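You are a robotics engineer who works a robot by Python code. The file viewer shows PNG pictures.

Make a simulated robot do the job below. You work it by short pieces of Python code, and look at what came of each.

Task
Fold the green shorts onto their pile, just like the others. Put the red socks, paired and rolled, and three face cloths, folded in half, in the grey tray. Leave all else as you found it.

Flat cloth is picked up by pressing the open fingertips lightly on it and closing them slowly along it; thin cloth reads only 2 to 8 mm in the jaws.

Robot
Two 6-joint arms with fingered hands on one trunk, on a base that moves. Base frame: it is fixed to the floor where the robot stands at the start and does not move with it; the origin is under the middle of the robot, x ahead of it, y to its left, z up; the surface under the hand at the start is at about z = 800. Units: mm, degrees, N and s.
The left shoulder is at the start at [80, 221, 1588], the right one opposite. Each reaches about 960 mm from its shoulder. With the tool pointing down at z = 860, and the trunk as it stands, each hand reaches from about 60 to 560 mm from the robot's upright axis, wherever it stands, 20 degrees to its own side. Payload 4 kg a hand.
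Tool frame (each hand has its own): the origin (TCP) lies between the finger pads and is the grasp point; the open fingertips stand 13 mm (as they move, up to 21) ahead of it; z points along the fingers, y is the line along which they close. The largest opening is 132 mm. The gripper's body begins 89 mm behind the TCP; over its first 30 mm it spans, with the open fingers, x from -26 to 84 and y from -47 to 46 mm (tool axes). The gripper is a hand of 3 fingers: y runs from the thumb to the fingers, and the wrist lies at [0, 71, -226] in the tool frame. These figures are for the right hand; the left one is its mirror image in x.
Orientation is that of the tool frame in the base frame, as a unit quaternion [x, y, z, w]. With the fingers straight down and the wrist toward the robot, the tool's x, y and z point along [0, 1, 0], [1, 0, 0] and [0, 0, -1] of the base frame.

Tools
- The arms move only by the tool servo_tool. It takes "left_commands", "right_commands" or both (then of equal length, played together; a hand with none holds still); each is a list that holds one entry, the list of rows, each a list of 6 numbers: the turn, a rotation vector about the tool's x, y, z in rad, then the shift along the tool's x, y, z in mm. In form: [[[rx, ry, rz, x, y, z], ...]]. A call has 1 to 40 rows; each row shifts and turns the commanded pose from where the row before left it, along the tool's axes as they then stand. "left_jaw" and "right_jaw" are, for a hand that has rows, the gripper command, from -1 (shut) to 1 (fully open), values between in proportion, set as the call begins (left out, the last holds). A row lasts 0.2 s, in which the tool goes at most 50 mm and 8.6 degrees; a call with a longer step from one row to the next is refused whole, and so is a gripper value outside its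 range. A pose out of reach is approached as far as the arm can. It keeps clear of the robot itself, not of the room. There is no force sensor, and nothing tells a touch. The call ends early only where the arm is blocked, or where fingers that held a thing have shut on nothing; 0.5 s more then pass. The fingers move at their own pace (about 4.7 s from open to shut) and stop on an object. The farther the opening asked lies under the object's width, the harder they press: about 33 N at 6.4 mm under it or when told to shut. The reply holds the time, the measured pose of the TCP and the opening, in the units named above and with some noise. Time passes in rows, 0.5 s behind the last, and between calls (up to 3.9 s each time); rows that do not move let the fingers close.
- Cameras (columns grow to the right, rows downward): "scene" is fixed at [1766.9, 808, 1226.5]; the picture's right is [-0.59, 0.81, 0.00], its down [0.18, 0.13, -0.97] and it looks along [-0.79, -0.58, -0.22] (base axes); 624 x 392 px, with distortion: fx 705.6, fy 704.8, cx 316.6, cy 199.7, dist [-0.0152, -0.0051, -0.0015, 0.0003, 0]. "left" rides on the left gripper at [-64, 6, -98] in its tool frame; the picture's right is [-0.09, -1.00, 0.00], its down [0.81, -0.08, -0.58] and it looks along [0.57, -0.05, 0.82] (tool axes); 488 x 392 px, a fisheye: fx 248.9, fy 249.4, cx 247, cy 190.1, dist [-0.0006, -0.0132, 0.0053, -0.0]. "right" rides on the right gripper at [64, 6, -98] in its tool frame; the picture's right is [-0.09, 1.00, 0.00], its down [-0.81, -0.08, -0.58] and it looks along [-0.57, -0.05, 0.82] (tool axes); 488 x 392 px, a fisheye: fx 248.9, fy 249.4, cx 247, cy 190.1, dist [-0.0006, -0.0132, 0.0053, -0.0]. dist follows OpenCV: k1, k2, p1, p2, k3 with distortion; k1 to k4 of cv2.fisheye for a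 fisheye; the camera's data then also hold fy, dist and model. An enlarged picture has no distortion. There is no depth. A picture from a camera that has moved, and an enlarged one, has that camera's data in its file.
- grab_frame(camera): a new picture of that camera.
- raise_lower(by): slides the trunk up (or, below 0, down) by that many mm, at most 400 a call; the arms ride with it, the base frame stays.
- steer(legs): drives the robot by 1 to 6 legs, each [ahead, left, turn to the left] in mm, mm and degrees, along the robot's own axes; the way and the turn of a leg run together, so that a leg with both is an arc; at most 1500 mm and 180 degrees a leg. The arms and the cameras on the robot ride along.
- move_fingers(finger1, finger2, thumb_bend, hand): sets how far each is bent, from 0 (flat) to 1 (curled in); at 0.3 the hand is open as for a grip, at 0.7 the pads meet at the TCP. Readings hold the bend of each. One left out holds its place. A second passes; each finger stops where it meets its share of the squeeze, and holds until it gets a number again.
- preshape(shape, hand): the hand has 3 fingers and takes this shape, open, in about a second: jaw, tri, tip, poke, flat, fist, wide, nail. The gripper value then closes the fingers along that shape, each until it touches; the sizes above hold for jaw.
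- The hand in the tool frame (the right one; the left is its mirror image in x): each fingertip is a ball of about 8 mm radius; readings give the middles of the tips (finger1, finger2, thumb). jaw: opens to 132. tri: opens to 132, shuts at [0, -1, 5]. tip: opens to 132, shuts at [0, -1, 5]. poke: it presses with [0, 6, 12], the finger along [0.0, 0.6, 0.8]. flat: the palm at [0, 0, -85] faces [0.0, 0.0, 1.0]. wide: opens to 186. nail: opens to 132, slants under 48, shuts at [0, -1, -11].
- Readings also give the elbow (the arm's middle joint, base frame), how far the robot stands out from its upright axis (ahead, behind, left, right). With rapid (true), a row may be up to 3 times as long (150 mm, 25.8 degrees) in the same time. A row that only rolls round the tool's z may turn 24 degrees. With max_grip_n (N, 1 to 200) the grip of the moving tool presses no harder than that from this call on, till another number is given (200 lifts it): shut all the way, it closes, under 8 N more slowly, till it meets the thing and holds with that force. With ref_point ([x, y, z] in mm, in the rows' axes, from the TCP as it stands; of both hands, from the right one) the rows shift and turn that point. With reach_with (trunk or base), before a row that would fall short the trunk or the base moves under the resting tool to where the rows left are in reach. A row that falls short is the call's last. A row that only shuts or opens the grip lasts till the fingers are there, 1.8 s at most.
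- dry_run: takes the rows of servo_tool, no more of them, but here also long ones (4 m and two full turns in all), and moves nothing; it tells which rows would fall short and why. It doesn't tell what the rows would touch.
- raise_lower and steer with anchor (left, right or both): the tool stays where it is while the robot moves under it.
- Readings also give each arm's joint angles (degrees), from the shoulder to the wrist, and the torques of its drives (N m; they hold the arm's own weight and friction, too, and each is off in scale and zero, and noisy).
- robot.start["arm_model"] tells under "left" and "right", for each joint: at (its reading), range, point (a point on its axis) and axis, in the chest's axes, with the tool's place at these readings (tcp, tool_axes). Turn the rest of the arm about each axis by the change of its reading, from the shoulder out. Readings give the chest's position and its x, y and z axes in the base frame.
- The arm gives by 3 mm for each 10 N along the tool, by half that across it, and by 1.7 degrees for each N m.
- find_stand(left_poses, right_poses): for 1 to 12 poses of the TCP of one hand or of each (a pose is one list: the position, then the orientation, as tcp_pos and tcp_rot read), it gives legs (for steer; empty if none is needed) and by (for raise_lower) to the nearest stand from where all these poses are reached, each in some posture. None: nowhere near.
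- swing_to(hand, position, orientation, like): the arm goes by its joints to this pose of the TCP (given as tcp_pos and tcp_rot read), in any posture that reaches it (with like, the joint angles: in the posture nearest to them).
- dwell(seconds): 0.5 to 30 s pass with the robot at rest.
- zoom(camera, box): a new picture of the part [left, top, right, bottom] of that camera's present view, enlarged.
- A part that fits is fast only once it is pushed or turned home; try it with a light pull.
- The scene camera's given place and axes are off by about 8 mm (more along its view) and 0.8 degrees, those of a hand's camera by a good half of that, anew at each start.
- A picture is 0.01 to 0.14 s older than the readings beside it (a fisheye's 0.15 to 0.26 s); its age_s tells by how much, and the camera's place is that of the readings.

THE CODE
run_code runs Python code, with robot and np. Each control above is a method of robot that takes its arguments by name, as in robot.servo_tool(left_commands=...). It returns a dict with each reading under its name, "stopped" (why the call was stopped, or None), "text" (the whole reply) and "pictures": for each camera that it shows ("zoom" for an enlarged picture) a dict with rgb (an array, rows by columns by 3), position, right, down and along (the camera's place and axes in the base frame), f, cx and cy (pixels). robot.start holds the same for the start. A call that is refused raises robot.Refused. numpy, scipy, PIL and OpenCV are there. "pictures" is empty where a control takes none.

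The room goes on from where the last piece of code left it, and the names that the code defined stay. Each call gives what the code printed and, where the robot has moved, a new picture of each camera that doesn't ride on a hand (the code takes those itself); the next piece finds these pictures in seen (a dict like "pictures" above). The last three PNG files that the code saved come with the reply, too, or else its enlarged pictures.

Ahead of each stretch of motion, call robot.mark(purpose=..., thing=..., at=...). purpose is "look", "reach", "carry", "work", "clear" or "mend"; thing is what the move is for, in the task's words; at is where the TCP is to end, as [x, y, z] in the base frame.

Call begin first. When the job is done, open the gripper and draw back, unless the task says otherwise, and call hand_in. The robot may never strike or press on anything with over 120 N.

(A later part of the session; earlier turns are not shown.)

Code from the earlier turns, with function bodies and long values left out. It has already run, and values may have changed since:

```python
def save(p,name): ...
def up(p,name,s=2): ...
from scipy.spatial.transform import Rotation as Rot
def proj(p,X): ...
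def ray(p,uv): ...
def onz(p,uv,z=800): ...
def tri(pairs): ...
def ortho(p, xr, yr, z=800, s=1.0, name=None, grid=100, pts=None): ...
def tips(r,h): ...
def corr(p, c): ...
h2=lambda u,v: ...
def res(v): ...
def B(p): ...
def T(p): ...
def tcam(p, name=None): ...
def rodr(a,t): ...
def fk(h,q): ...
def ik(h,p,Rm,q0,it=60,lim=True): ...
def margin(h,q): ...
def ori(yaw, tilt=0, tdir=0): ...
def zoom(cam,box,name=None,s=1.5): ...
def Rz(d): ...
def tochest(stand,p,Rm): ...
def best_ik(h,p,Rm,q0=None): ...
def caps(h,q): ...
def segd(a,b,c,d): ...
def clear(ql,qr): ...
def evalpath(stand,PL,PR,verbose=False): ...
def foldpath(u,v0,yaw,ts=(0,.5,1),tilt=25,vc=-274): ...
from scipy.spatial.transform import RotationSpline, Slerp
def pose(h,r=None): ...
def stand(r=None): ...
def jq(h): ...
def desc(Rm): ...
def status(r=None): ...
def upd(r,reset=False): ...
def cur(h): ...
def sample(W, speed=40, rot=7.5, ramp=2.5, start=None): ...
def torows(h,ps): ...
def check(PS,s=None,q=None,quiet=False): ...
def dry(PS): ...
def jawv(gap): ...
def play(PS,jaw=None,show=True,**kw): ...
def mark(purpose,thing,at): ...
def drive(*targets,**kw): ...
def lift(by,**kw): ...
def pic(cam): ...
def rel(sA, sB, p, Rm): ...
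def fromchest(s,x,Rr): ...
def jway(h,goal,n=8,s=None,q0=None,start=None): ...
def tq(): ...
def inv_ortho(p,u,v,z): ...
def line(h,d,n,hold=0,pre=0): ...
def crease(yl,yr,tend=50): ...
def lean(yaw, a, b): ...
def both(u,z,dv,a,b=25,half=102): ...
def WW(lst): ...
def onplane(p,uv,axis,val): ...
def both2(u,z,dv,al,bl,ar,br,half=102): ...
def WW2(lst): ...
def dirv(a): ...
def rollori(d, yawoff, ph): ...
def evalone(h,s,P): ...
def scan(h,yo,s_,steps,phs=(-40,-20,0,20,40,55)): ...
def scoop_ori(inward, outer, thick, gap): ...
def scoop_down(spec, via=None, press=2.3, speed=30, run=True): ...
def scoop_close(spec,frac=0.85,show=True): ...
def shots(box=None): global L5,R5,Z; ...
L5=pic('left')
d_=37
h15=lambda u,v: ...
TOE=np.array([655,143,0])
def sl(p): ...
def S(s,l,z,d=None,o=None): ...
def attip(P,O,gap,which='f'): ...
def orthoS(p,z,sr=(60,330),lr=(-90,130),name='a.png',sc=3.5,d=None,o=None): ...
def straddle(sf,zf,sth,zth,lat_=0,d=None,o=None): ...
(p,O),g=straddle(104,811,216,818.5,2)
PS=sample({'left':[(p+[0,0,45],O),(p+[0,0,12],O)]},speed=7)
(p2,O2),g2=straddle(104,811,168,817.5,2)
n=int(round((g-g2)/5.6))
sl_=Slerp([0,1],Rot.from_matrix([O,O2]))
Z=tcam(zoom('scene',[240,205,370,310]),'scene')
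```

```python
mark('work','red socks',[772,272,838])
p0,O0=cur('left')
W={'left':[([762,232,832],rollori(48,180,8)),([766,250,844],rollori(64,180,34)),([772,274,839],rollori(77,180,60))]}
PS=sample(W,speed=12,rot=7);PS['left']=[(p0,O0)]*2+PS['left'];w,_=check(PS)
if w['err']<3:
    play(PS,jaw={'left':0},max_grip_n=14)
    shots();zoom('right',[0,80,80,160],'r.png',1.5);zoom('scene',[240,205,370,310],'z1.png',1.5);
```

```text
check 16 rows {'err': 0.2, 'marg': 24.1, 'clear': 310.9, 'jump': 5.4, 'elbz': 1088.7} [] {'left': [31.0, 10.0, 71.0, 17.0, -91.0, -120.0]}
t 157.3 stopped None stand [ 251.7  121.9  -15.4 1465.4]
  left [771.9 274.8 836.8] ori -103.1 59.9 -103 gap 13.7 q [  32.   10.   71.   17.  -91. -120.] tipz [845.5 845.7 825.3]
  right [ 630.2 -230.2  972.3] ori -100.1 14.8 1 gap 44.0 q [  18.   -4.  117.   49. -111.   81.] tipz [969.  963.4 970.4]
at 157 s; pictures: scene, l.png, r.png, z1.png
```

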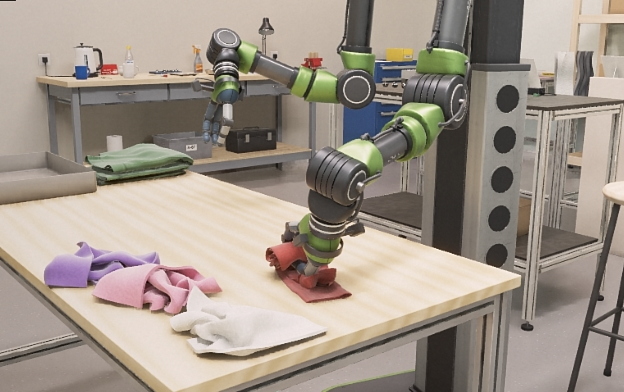

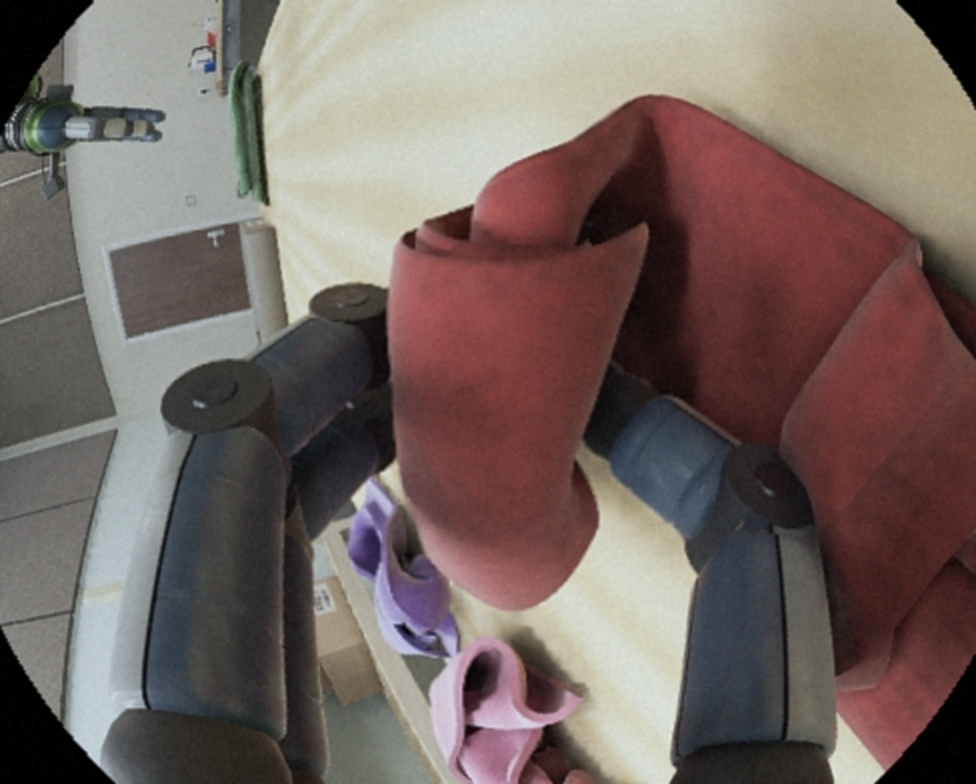

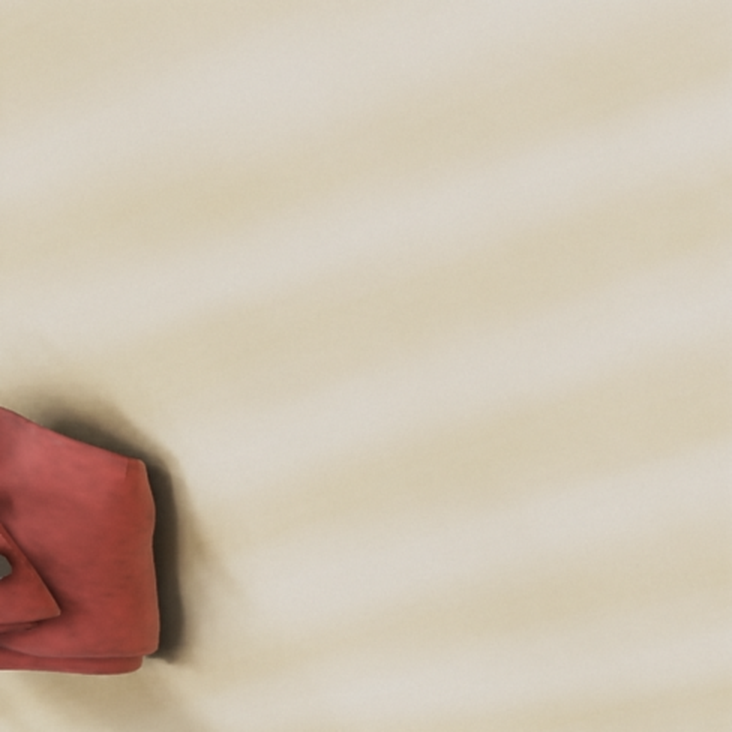

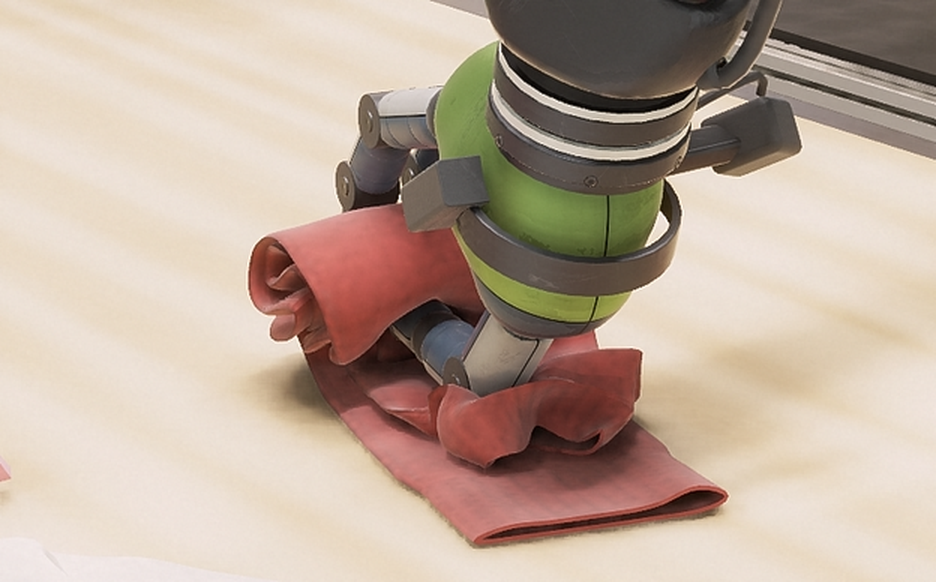

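```python
d2=79;O2_=(768,262)
def fp(s,z,ph,gap,l=0): return attip(S(s,l,z,d2,O2_),rollori(d2,180,ph),gap)
W={'left':[fp(4,858,45,42),fp(22,857,38,44),fp(50,852,34,44),fp(70,847,28,44)]}
for p,O in W['left']: print(p.round(),(p+O@[0,-30.5,4]).round())
PS=sample(W,speed=7,rot=4,ramp=1);w,_=check(PS)
play(PS,jaw={'left':44},show=False)
W={'left':[fp(72,875,18,44),(S(55,0,905,d2,O2_),rollori(d2,180,-12))]}
PS=sample(W,speed=16);check(PS);play(PS,jaw={'left':76})
shots();zoom('scene',[240,205,370,310],'z1.png',1.5);orthoS(L5,825,(-60,200),(-100,100),'r.png',d=d2,o=O2_);
```

```text
[773. 290. 841.] [777. 308. 817.]
[777. 310. 842.] [781. 331. 821.]
[783. 338. 839.] [787. 361. 819.]
[787. 359. 837.] [792. 384. 819.]
check 15 rows {'err': 0.2, 'marg': 24.1, 'clear': 317.7, 'jump': 3.4, 'elbz': 1095.4} [] {'left': [27.0, 5.0, 86.0, -11.0, -87.0, -113.0]}
check 9 rows {'err': 0.2, 'marg': 14.4, 'clear': 317.7, 'jump': 7.5, 'elbz': 1090.9} [] {'left': [-2.0, 1.0, 99.0, -53.0, -101.0, -94.0]}
t 163.1 stopped None stand [ 251.7  121.9  -15.3 1465.4]
  left [778.3 316.9 903.1] ori -100.9 12.1 78 gap 76.2 q [  -1.   -0.  100.  -53. -100.  -94.] tipz [888.1 888.8 908.1]
  right [ 630.2 -230.6  972.3] ori -100.1 14.8 1 gap 44.0 q [  17.   -4.  117.   49. -111.   81.] tipz [969.  963.4 970.4]
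at 163 s; pictures: scene, l.png, z1.png, r.png
```

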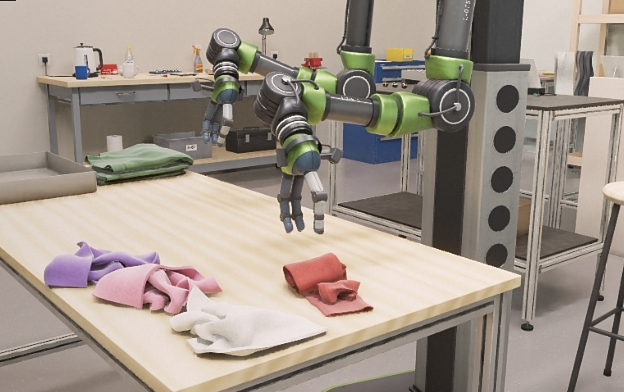

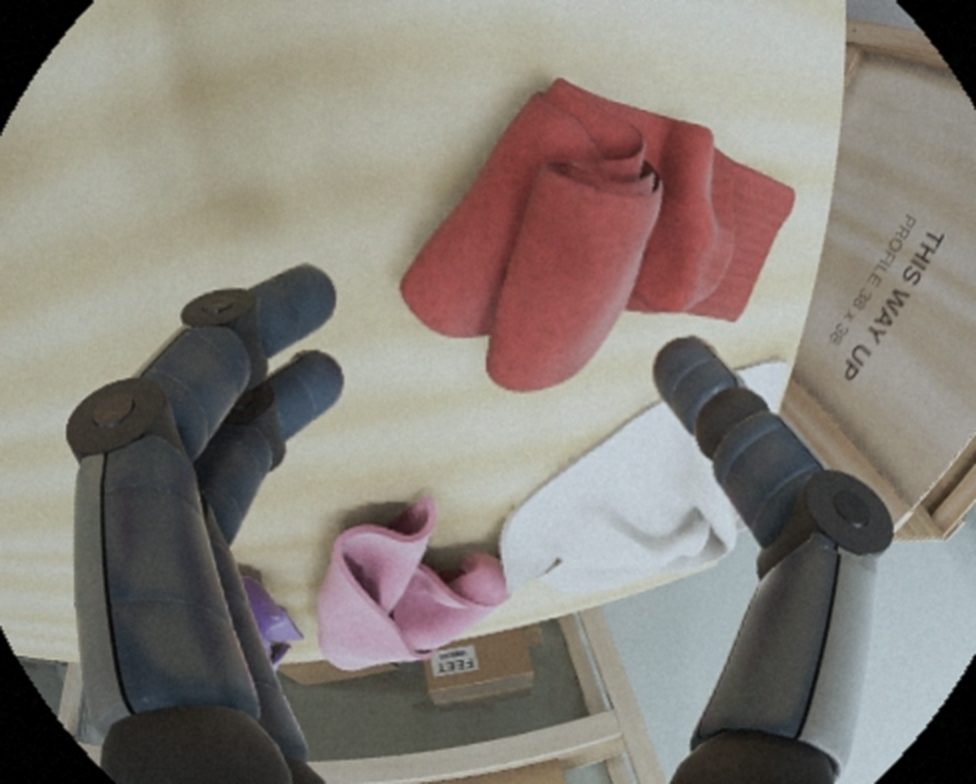

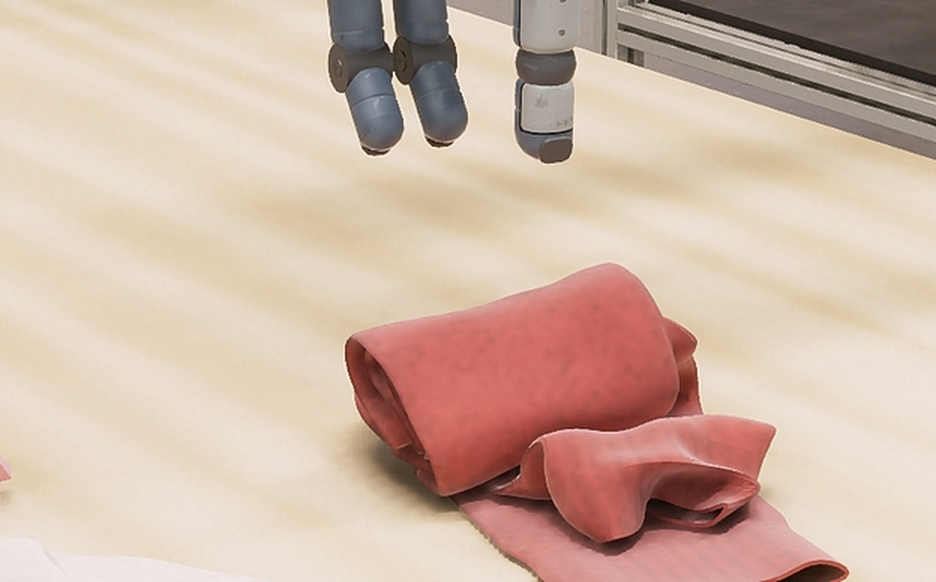

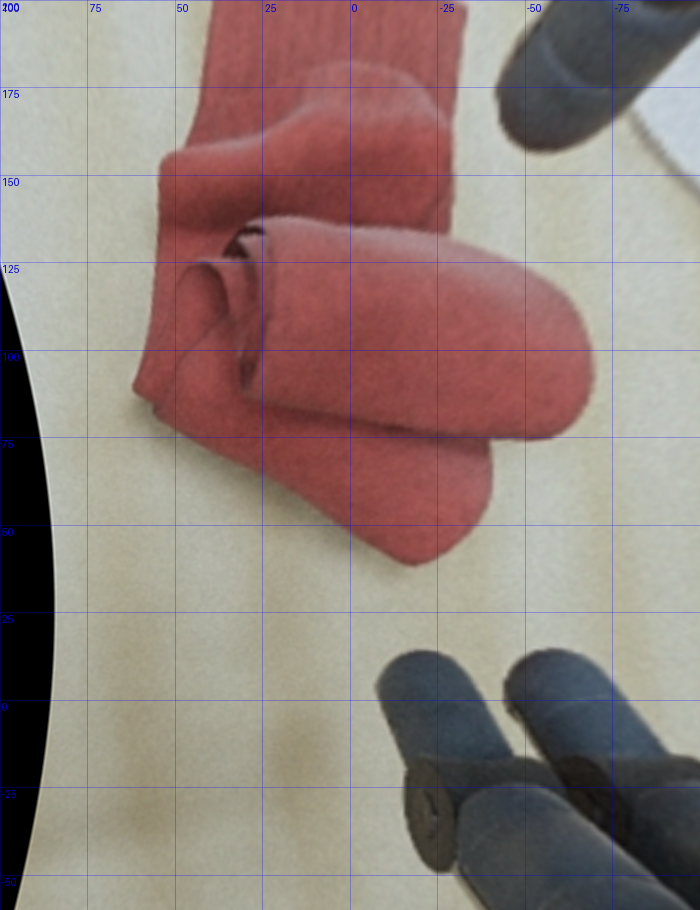

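```python
ZL=tcam(zoom('left',[190,25,410,210],'z2.png',2),'left');Z=tcam(zoom('scene',[272,240,382,322],'z1.png',2),'scene')
R5=pic('right');up(R5,'r.png')
```

```text
at 163 s; pictures: z2.png, z1.png, r.png
```

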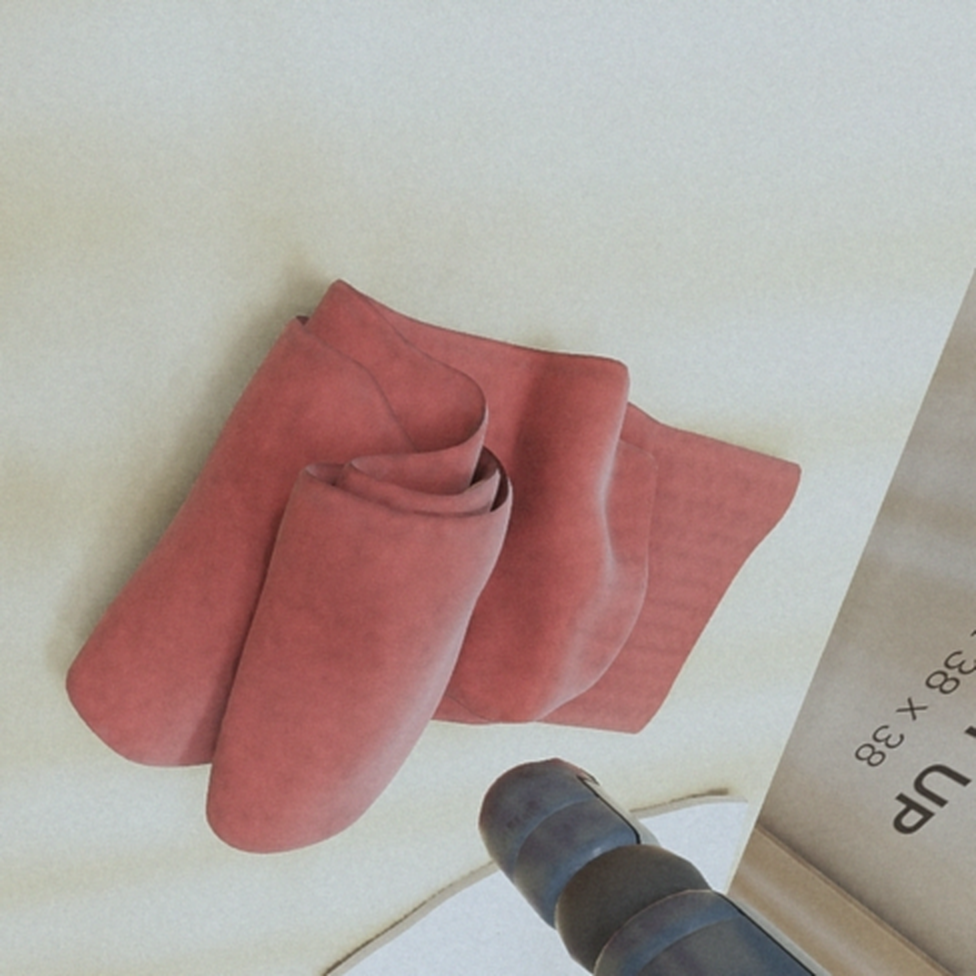

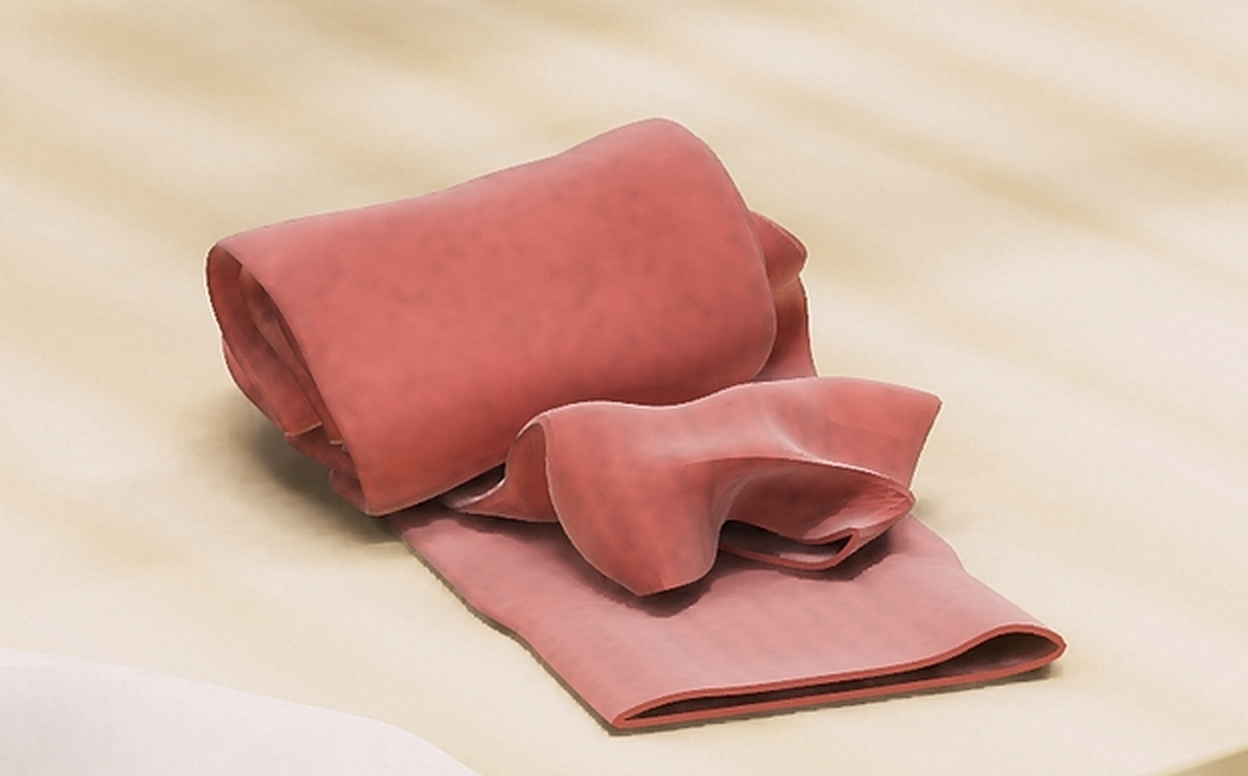

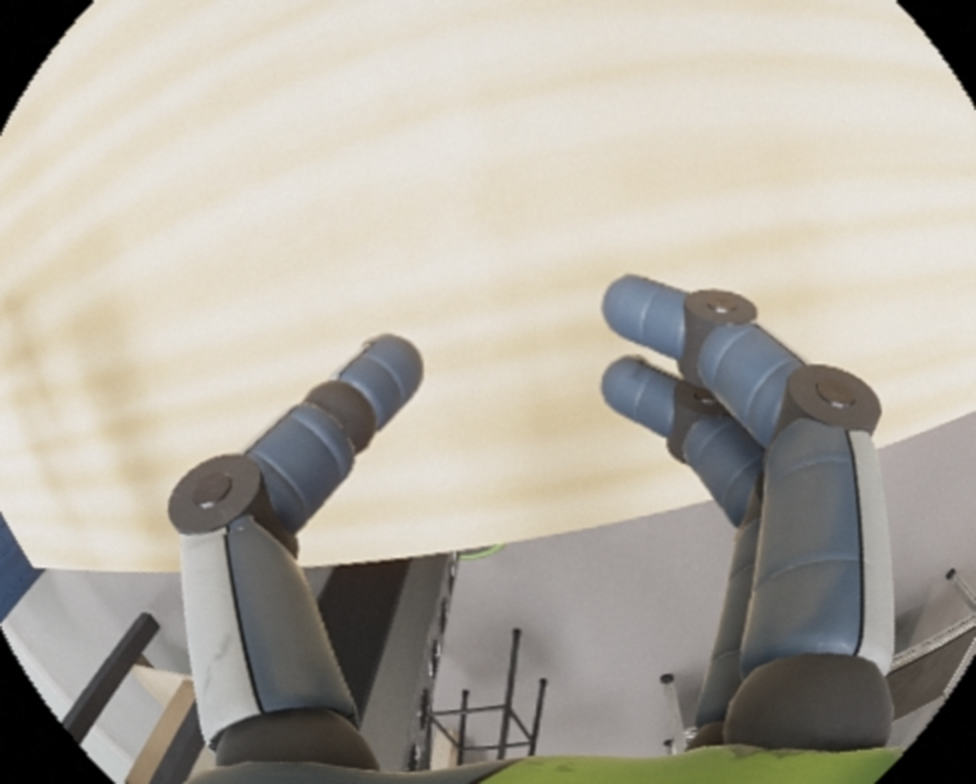

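```python
def C(s,l,z,ph,d=None,o=None):
    d=d2 if d is None else d; o=O2_ if o is None else o
    O=rollori(d,180,ph); return (S(s,l,z,d,o)-O@[0,0,4.5],O)
mark('work','red socks',S(104,-8,842,d2,O2_))
PS=sample({'left':[C(100,-8,875,-15),C(104,-8,838,-15)]},speed=14);w,_=check(PS)
play(PS,jaw={'left':62},show=False)
play({'left':line('left',[0,0,0],1,8)},jaw={'left':0},max_grip_n=12)
shots();zoom('scene',[272,220,382,322],'z1.png',1.5);
```

```text
check 9 rows {'err': 0.3, 'marg': 14.9, 'clear': 317.7, 'jump': 2.4, 'elbz': 1091.2} [] {'left': [4.0, 2.0, 86.0, -55.0, -89.0, -88.0]}
t 170.2 stopped None stand [ 251.7  121.9  -15.4 1465.4]
  left [795.6 361.8 840.1] ori -100.9 14.9 79 gap 1.5 q [  5.   2.  86. -55. -89. -88.] tipz [831.9 831.7 839.1]
  right [ 630.2 -230.6  972.2] ori -100.1 14.8 1 gap 44.0 q [  17.   -4.  117.   49. -111.   81.] tipz [968.9 963.3 970.3]
at 171 s; pictures: scene, l.png, r.png, z1.png
```

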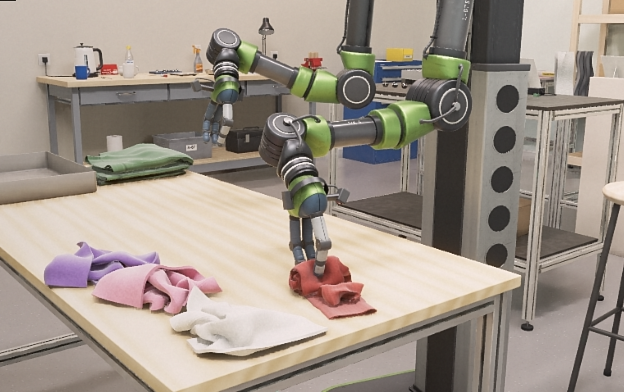

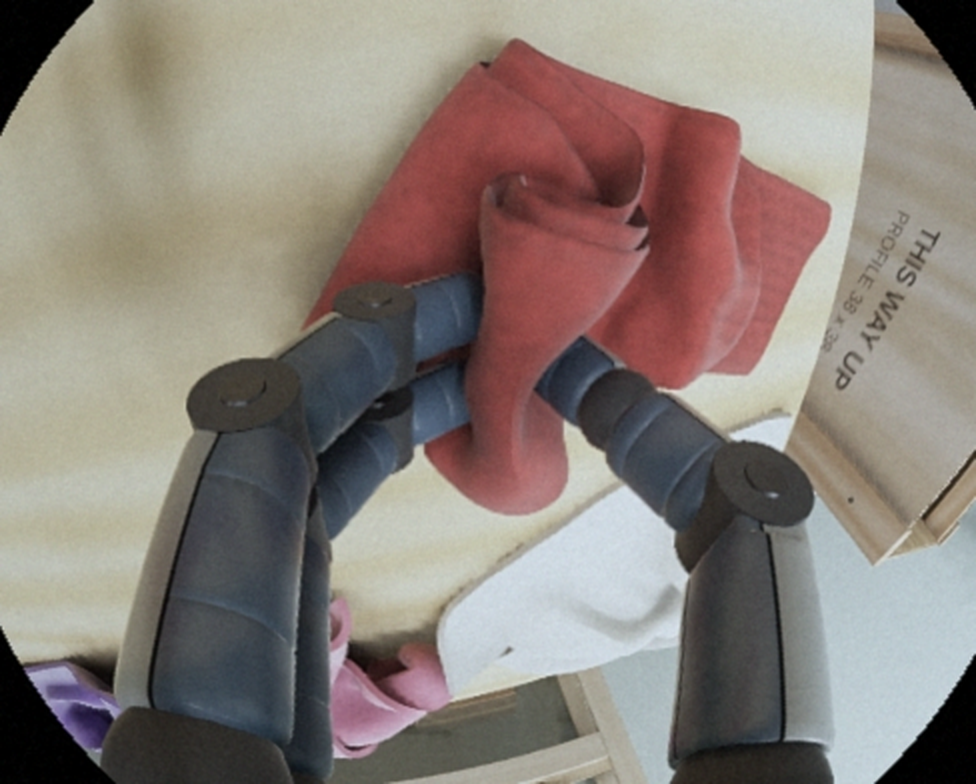

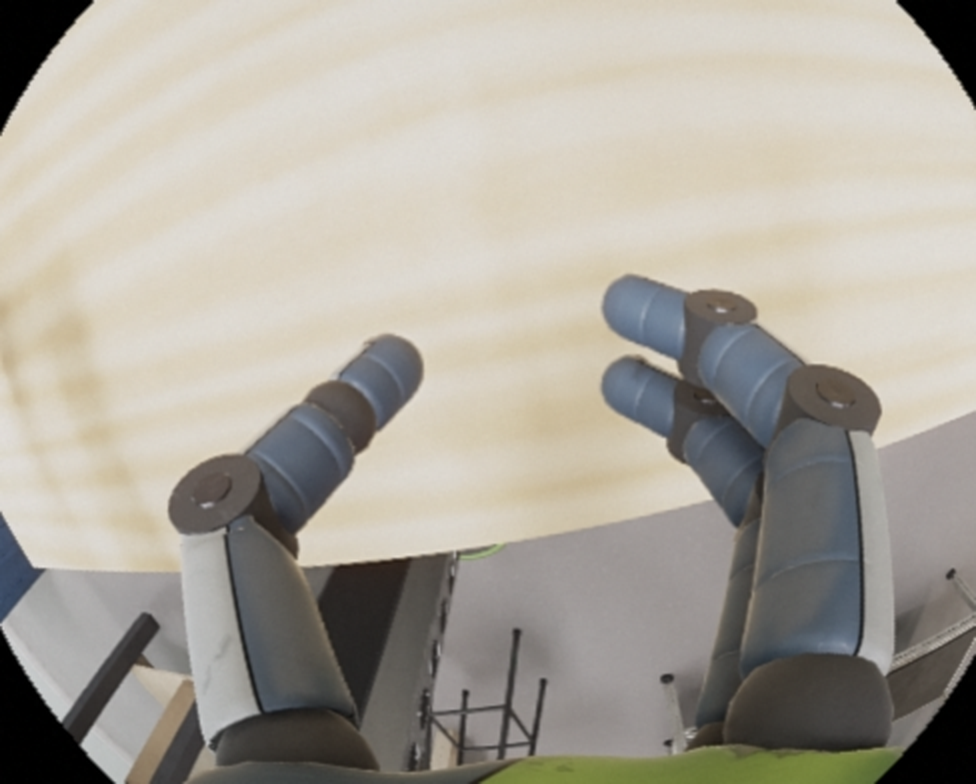

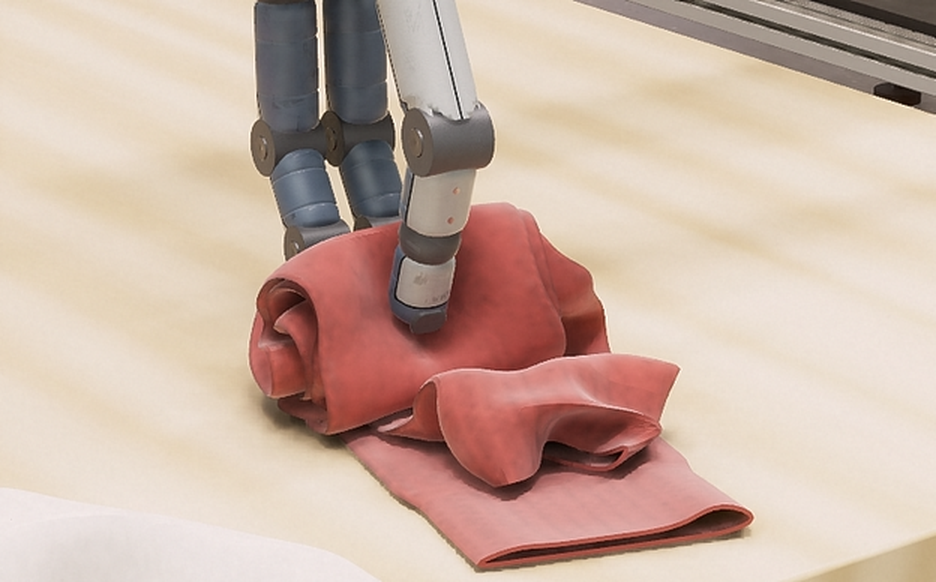

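```python
PS=sample({'left':[C(92,-4,862,-12),C(48,2,880,-5)]},speed=12);w,_=check(PS)
play(PS)
shots();zoom('scene',[262,215,382,322],'z1.png',2);zoom('right',[0,70,80,150],'r.png',1.5);
```

```text
check 9 rows {'err': 0.2, 'marg': 16.8, 'clear': 317.7, 'jump': 2.5, 'elbz': 1090.7} [] {'left': [1.0, 0.0, 98.0, -46.0, -98.0, -94.0]}
t 173.0 stopped None stand [ 251.7  121.9  -15.3 1465.4]
  left [775.1 310.  882.3] ori -101.2 5.0 83 gap 1.5 q [  2.  -0.  99. -46. -98. -94.] tipz [875.9 875.5 878.5]
  right [ 630.3 -230.5  972.2] ori -100.1 14.8 1 gap 44.0 q [  17.   -4.  117.   49. -111.   81.] tipz [968.9 963.3 970.3]
at 173 s; pictures: scene, l.png, z1.png, r.png
```

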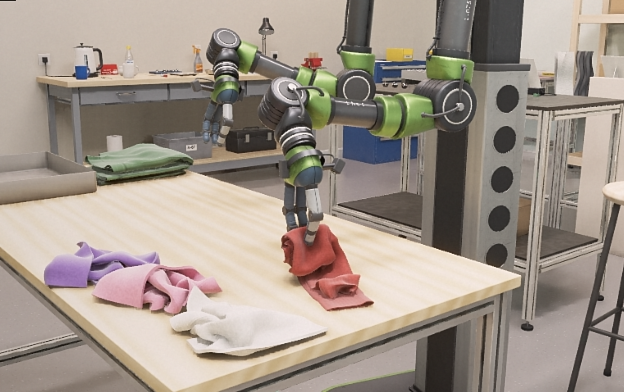

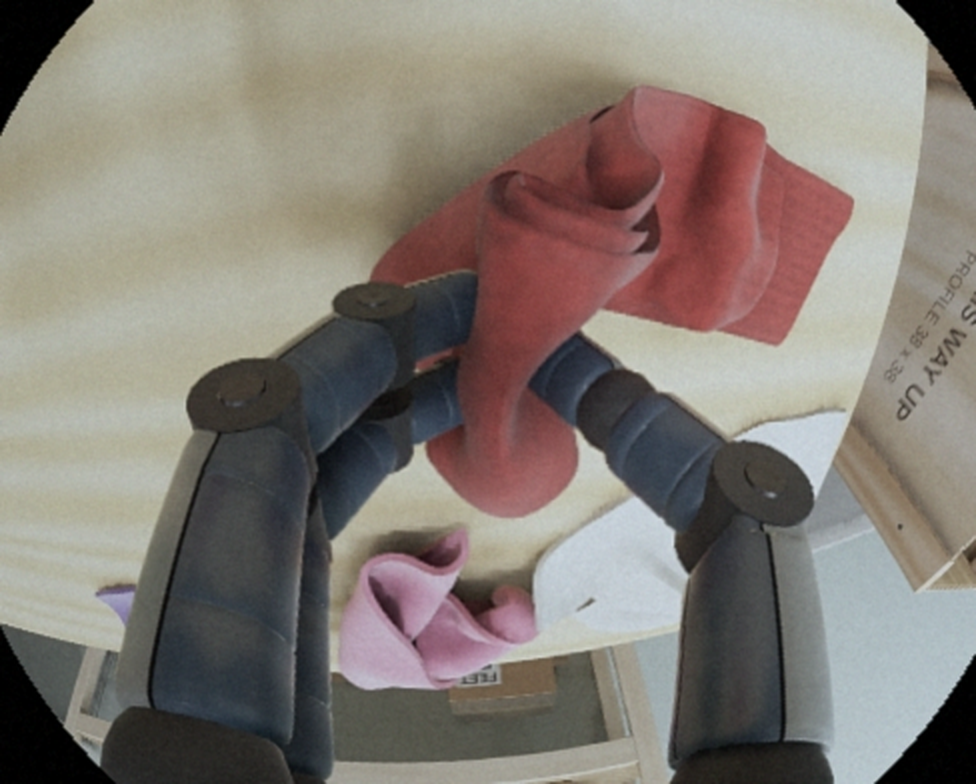

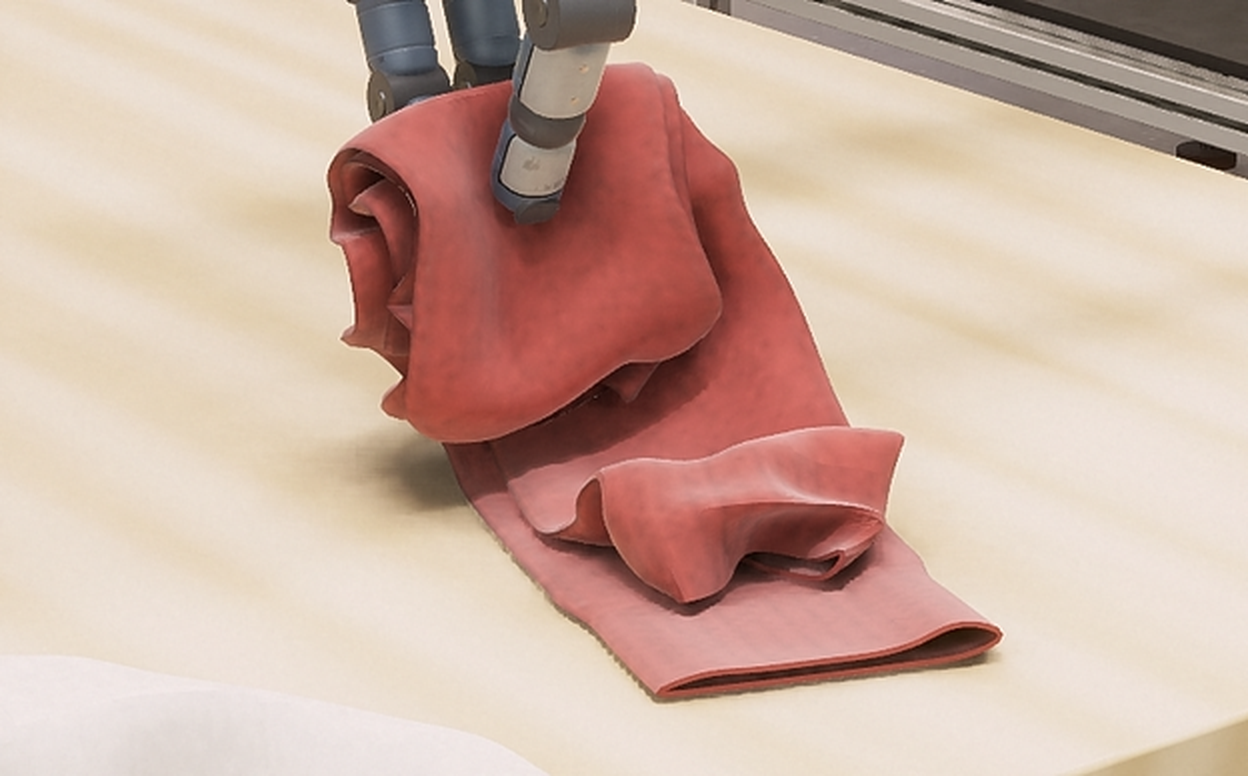

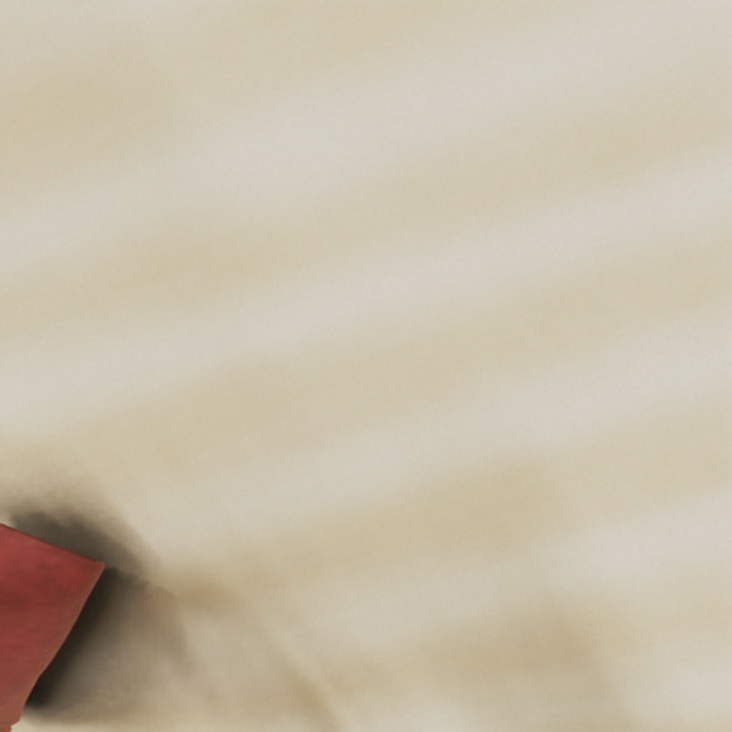

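```python
PS=sample({'left':[C(58,3,868,22),C(74,5,850,48),C(90,6,838,64)]},speed=12,rot=7);w,_=check(PS)
play(PS)
zoom('scene',[262,215,382,322],'z2.png',1.5)
def tp(s,z,ph,gap,l=0,d=None,o=None): return attip(S(s,l,z,d2 if d is None else d,O2_ if o is None else o),rollori(d2 if d is None else d,180,ph),gap,'t')
W={'left':[tp(98,826,52,40,6),tp(128,826,44,46,6)]}
PS=sample(W,speed=5,rot=4,ramp=1);check(PS);play(PS,jaw={'left':48},show=False)
W={'left':[tp(140,850,30,50,6),(S(85,6,905,d2,O2_),rollori(d2,180,-15))]}
PS=sample(W,speed=16);check(PS);play(PS,jaw={'left':84})
shots();zoom('scene',[262,230,382,322],'z1.png',1.5);orthoS(L5,825,(-20,240),(-100,100),'r.png',d=d2,o=O2_);
```

```text
check 13 rows {'err': 0.3, 'marg': 17.2, 'clear': 317.6, 'jump': 8.0, 'elbz': 1090.7} [] {'left': [42.0, 18.0, 58.0, 19.0, -91.0, -129.0]}
t 176.1 stopped None stand [ 251.7  121.9  -15.3 1465.4]
  left [780.5 356.4 838.1] ori -101.0 64.1 -101 gap 0.4 q [  42.   18.   58.   19.  -91. -130.] tipz [843.9 845.3 826.8]
  right [ 630.3 -230.   972.3] ori -100.1 14.8 1 gap 44.0 q [  18.   -4.  117.   49. -111.   81.] tipz [969.  963.4 970.4]
check 10 rows {'err': 0.1, 'marg': 22.1, 'clear': 317.6, 'jump': 4.8, 'elbz': 1102.8} [] {'left': [36.0, 10.0, 79.0, 3.0, -92.0, -122.0]}
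check 11 rows {'err': 0.3, 'marg': 17.5, 'clear': 317.6, 'jump': 7.1, 'elbz': 1090.3} [] {'left': [1.0, -1.0, 99.0, -56.0, -98.0, -95.0]}
t 181.2 stopped None stand [ 251.7  121.9  -15.3 1465.4]
  left [778.5 347.9 903. ] ori -101.0 14.9 79 gap 82.9 q [  2.  -1. 100. -55. -97. -96.] tipz [885.6 886.  912.5]
  right [ 630.3 -230.5  972.2] ori -100.1 14.8 1 gap 44.0 q [  17.   -4.  117.   49. -111.   81.] tipz [968.9 963.3 970.3]
at 181 s; pictures: scene, l.png, z1.png, r.png
```

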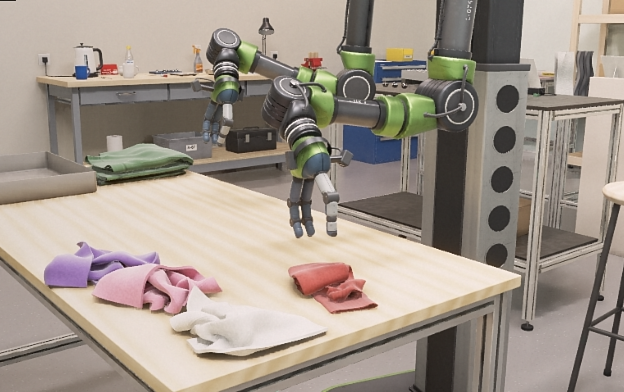

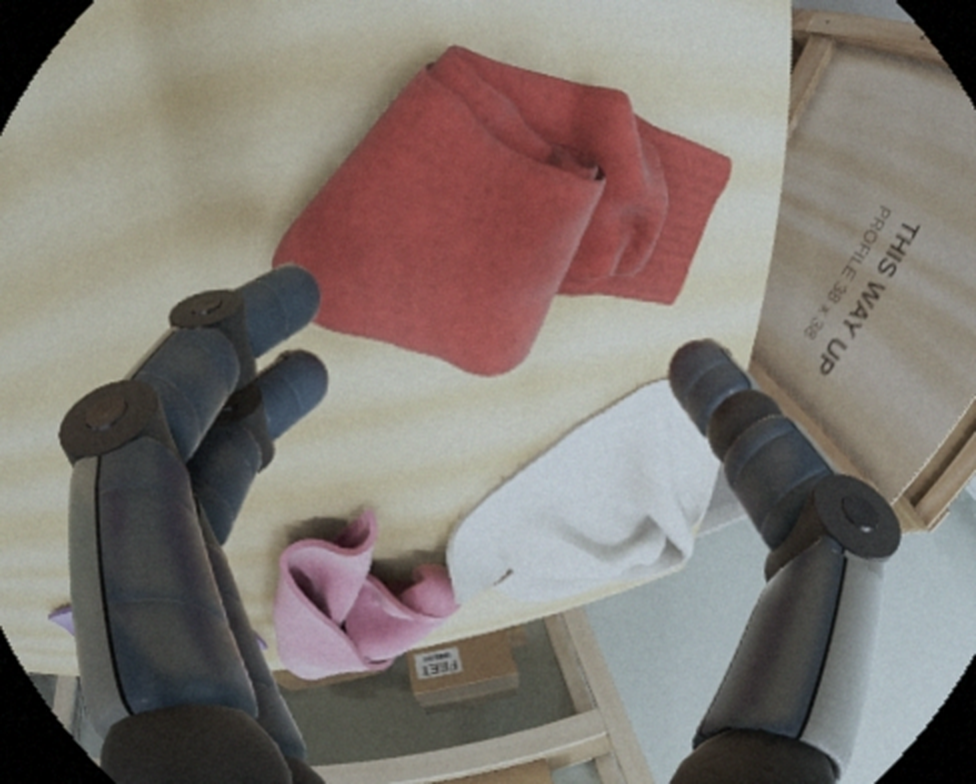

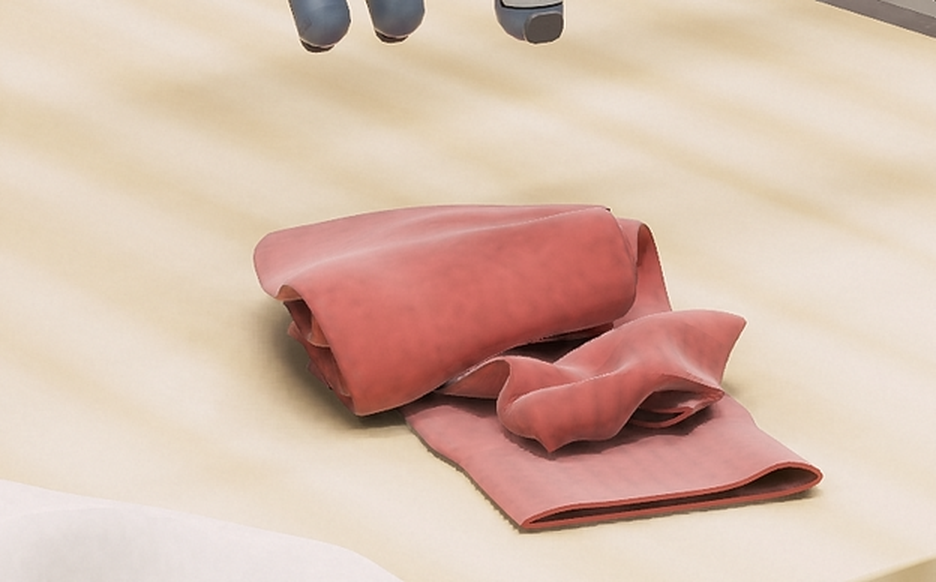

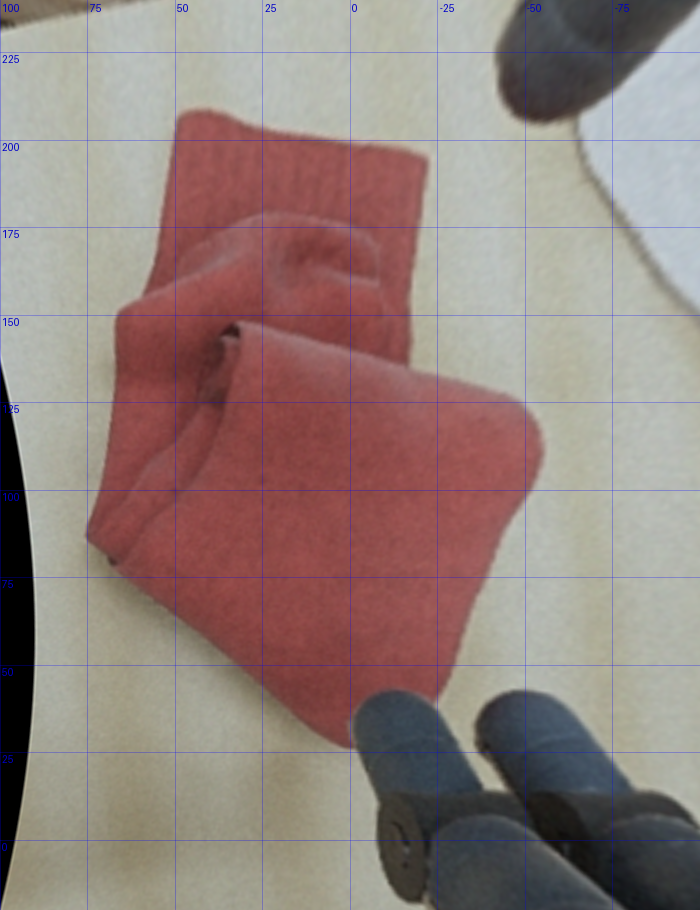

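```python
c3=S(90,12,0,d2,O2_)[:2];d3=59
(p,O),g=straddle(-62,811,62,821,0,d3,c3);print(p,g,desc(O))
mark('work','red socks',p)
PS=sample({'left':[(p+[0,0,40],O),(p,O)]},speed=14);w,_=check(PS)
play(PS,jaw={'left':g})
r=upd(robot.move_fingers(finger1=0.57,finger2=0.57,thumb_bend=0.57,hand='left'));status();tq()
shots();zoom('scene',[262,215,382,322],'z1.png',1.5);zoom('right',[0,70,80,150],'r.png',1.5);
```

```text
[773.09806294 352.14482513 820.47154926] 107.9025723206719 (np.float64(-121.0), np.float64(4.2), 59)
check 9 rows {'err': 0.3, 'marg': 19.0, 'clear': 317.7, 'jump': 5.7, 'elbz': 1088.7} [] {'left': [9.0, -5.0, 94.0, -42.0, -72.0, -107.0]}
t 183.3 stopped None stand [ 251.7  121.9  -15.3 1465.5]
  left [773.6 352.8 818.6] ori -120.9 4.2 60 gap 107.7 q [  10.   -6.   94.  -42.  -71. -107.] tipz [809.2 808.6 819. ]
  right [ 630.3 -230.4  972.3] ori -100.1 14.8 1 gap 44.0 q [  17.   -4.  117.   49. -111.   81.] tipz [969.  963.4 970.4]
t 184.5 stopped None stand [ 251.7  121.9  -15.4 1465.4]
  left [773.5 352.  819.2] ori -120.9 3.9 59 gap 72.2 q [  10.   -6.   94.  -41.  -71. -108.] tipz [808.1 809.1 818.4]
  right [ 630.2 -230.8  972.1] ori -100.1 14.8 1 gap 44.0 q [  17.   -4.  117.   49. -111.   81.] tipz [968.8 963.2 970.2]
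   left tq [ 0.59  4.53  4.09 -0.66  0.17  0.36] tips [[-12.1, 54.2, 7.5], [12.0, 45.3, 7.1], [-0.1, -31.5, 2.9]] bend [0.42, 0.47, 0.56]
   right tq [-0.05  6.17  9.04  0.68  0.12 -0.03] tips [[12.0, 29.7, 5.0], [-12.1, 29.9, 4.6], [0.9, -31.3, 3.8]] bend [0.57, 0.57, 0.57]
at 185 s; pictures: scene, l.png, z1.png, r.png
```

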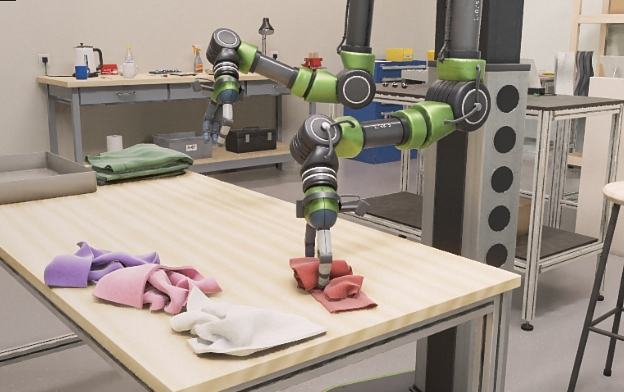

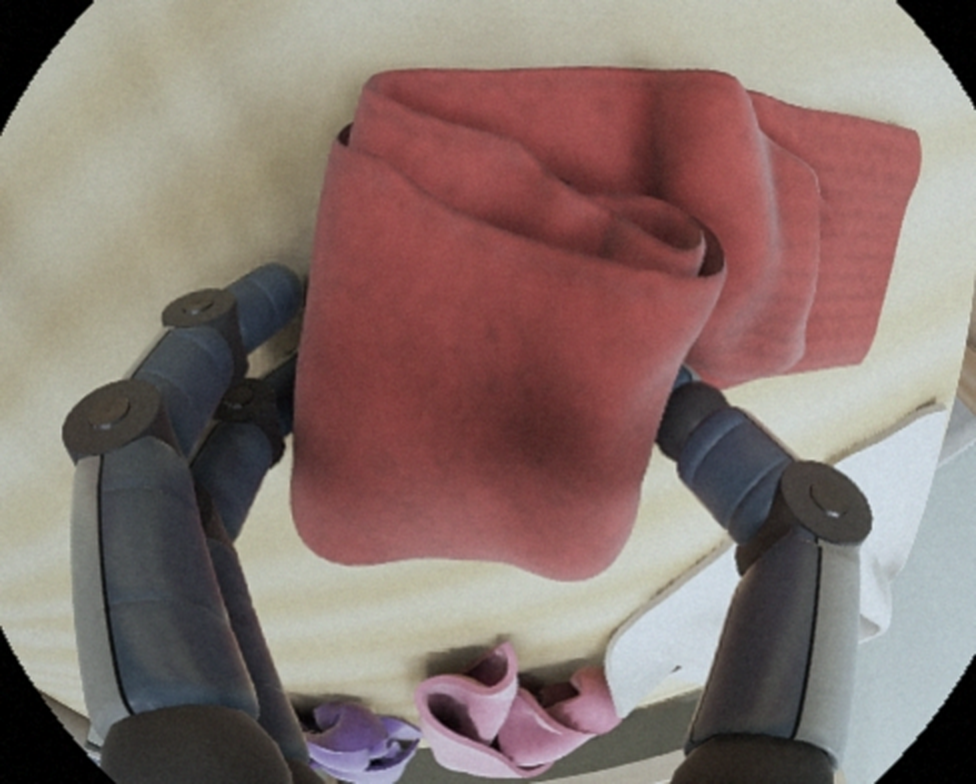

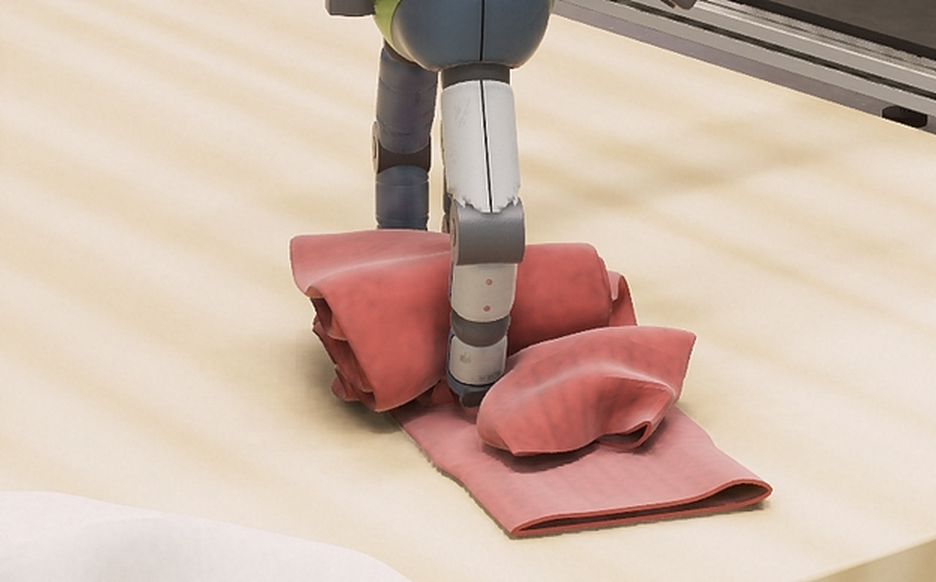

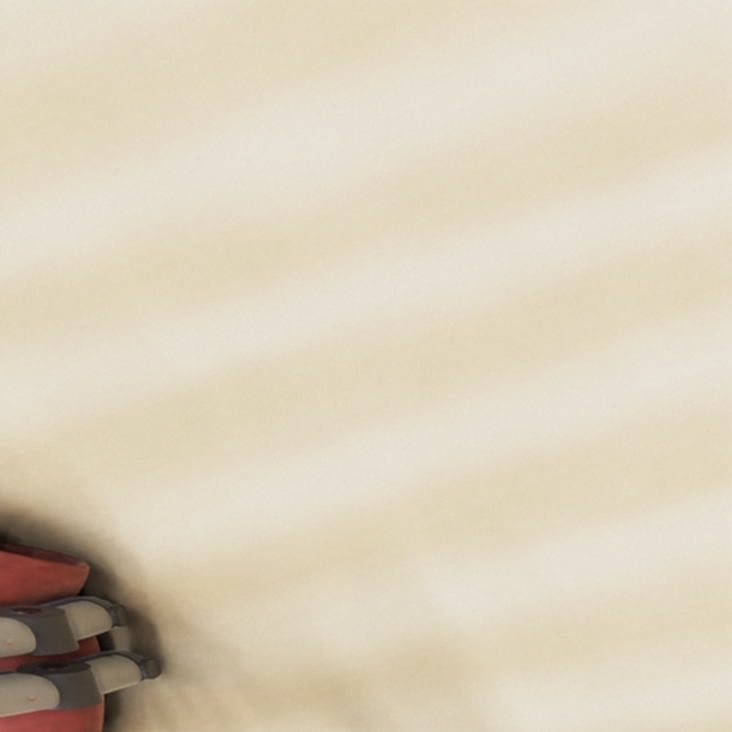

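```python
p,O=cur('left');O_=rollori(d3,180,0)
play(sample({'left':[(p+[0,0,7],O_)]},speed=6,ramp=1),show=False)
r=upd(robot.move_fingers(finger1=0.60,finger2=0.60,thumb_bend=0.59,hand='left'));status();tq()
shots();zoom('scene',[262,215,382,322],'z1.png',1.5);zoom('right',[0,70,80,150],'r.png',1.5);
```

```text
t 187.1 stopped None stand [ 251.7  121.9  -15.4 1465.4]
  left [773.1 352.7 824.9] ori -120.8 0.2 -8 gap 38.9 q [  12.   -5.   95.  -37.  -72. -112.] tipz [818.7 819.5 820.8]
  right [ 630.3 -230.4  972.2] ori -100.1 14.8 1 gap 44.0 q [  17.   -4.  117.   49. -111.   81.] tipz [968.9 963.3 970.3]
   left tq [ 0.47  5.68  5.16 -0.49  0.07  0.31] tips [[-11.7, 24.7, 6.1], [12.2, 25.0, 5.4], [-0.1, -28.4, 4.1]] bend [0.6, 0.6, 0.59]
   right tq [-0.02  6.15  8.81  0.64  0.13 -0.03] tips [[12.0, 29.7, 5.0], [-12.1, 29.9, 4.6], [0.9, -31.3, 3.8]] bend [0.57, 0.57, 0.57]
at 187 s; pictures: scene, l.png, z1.png, r.png
```

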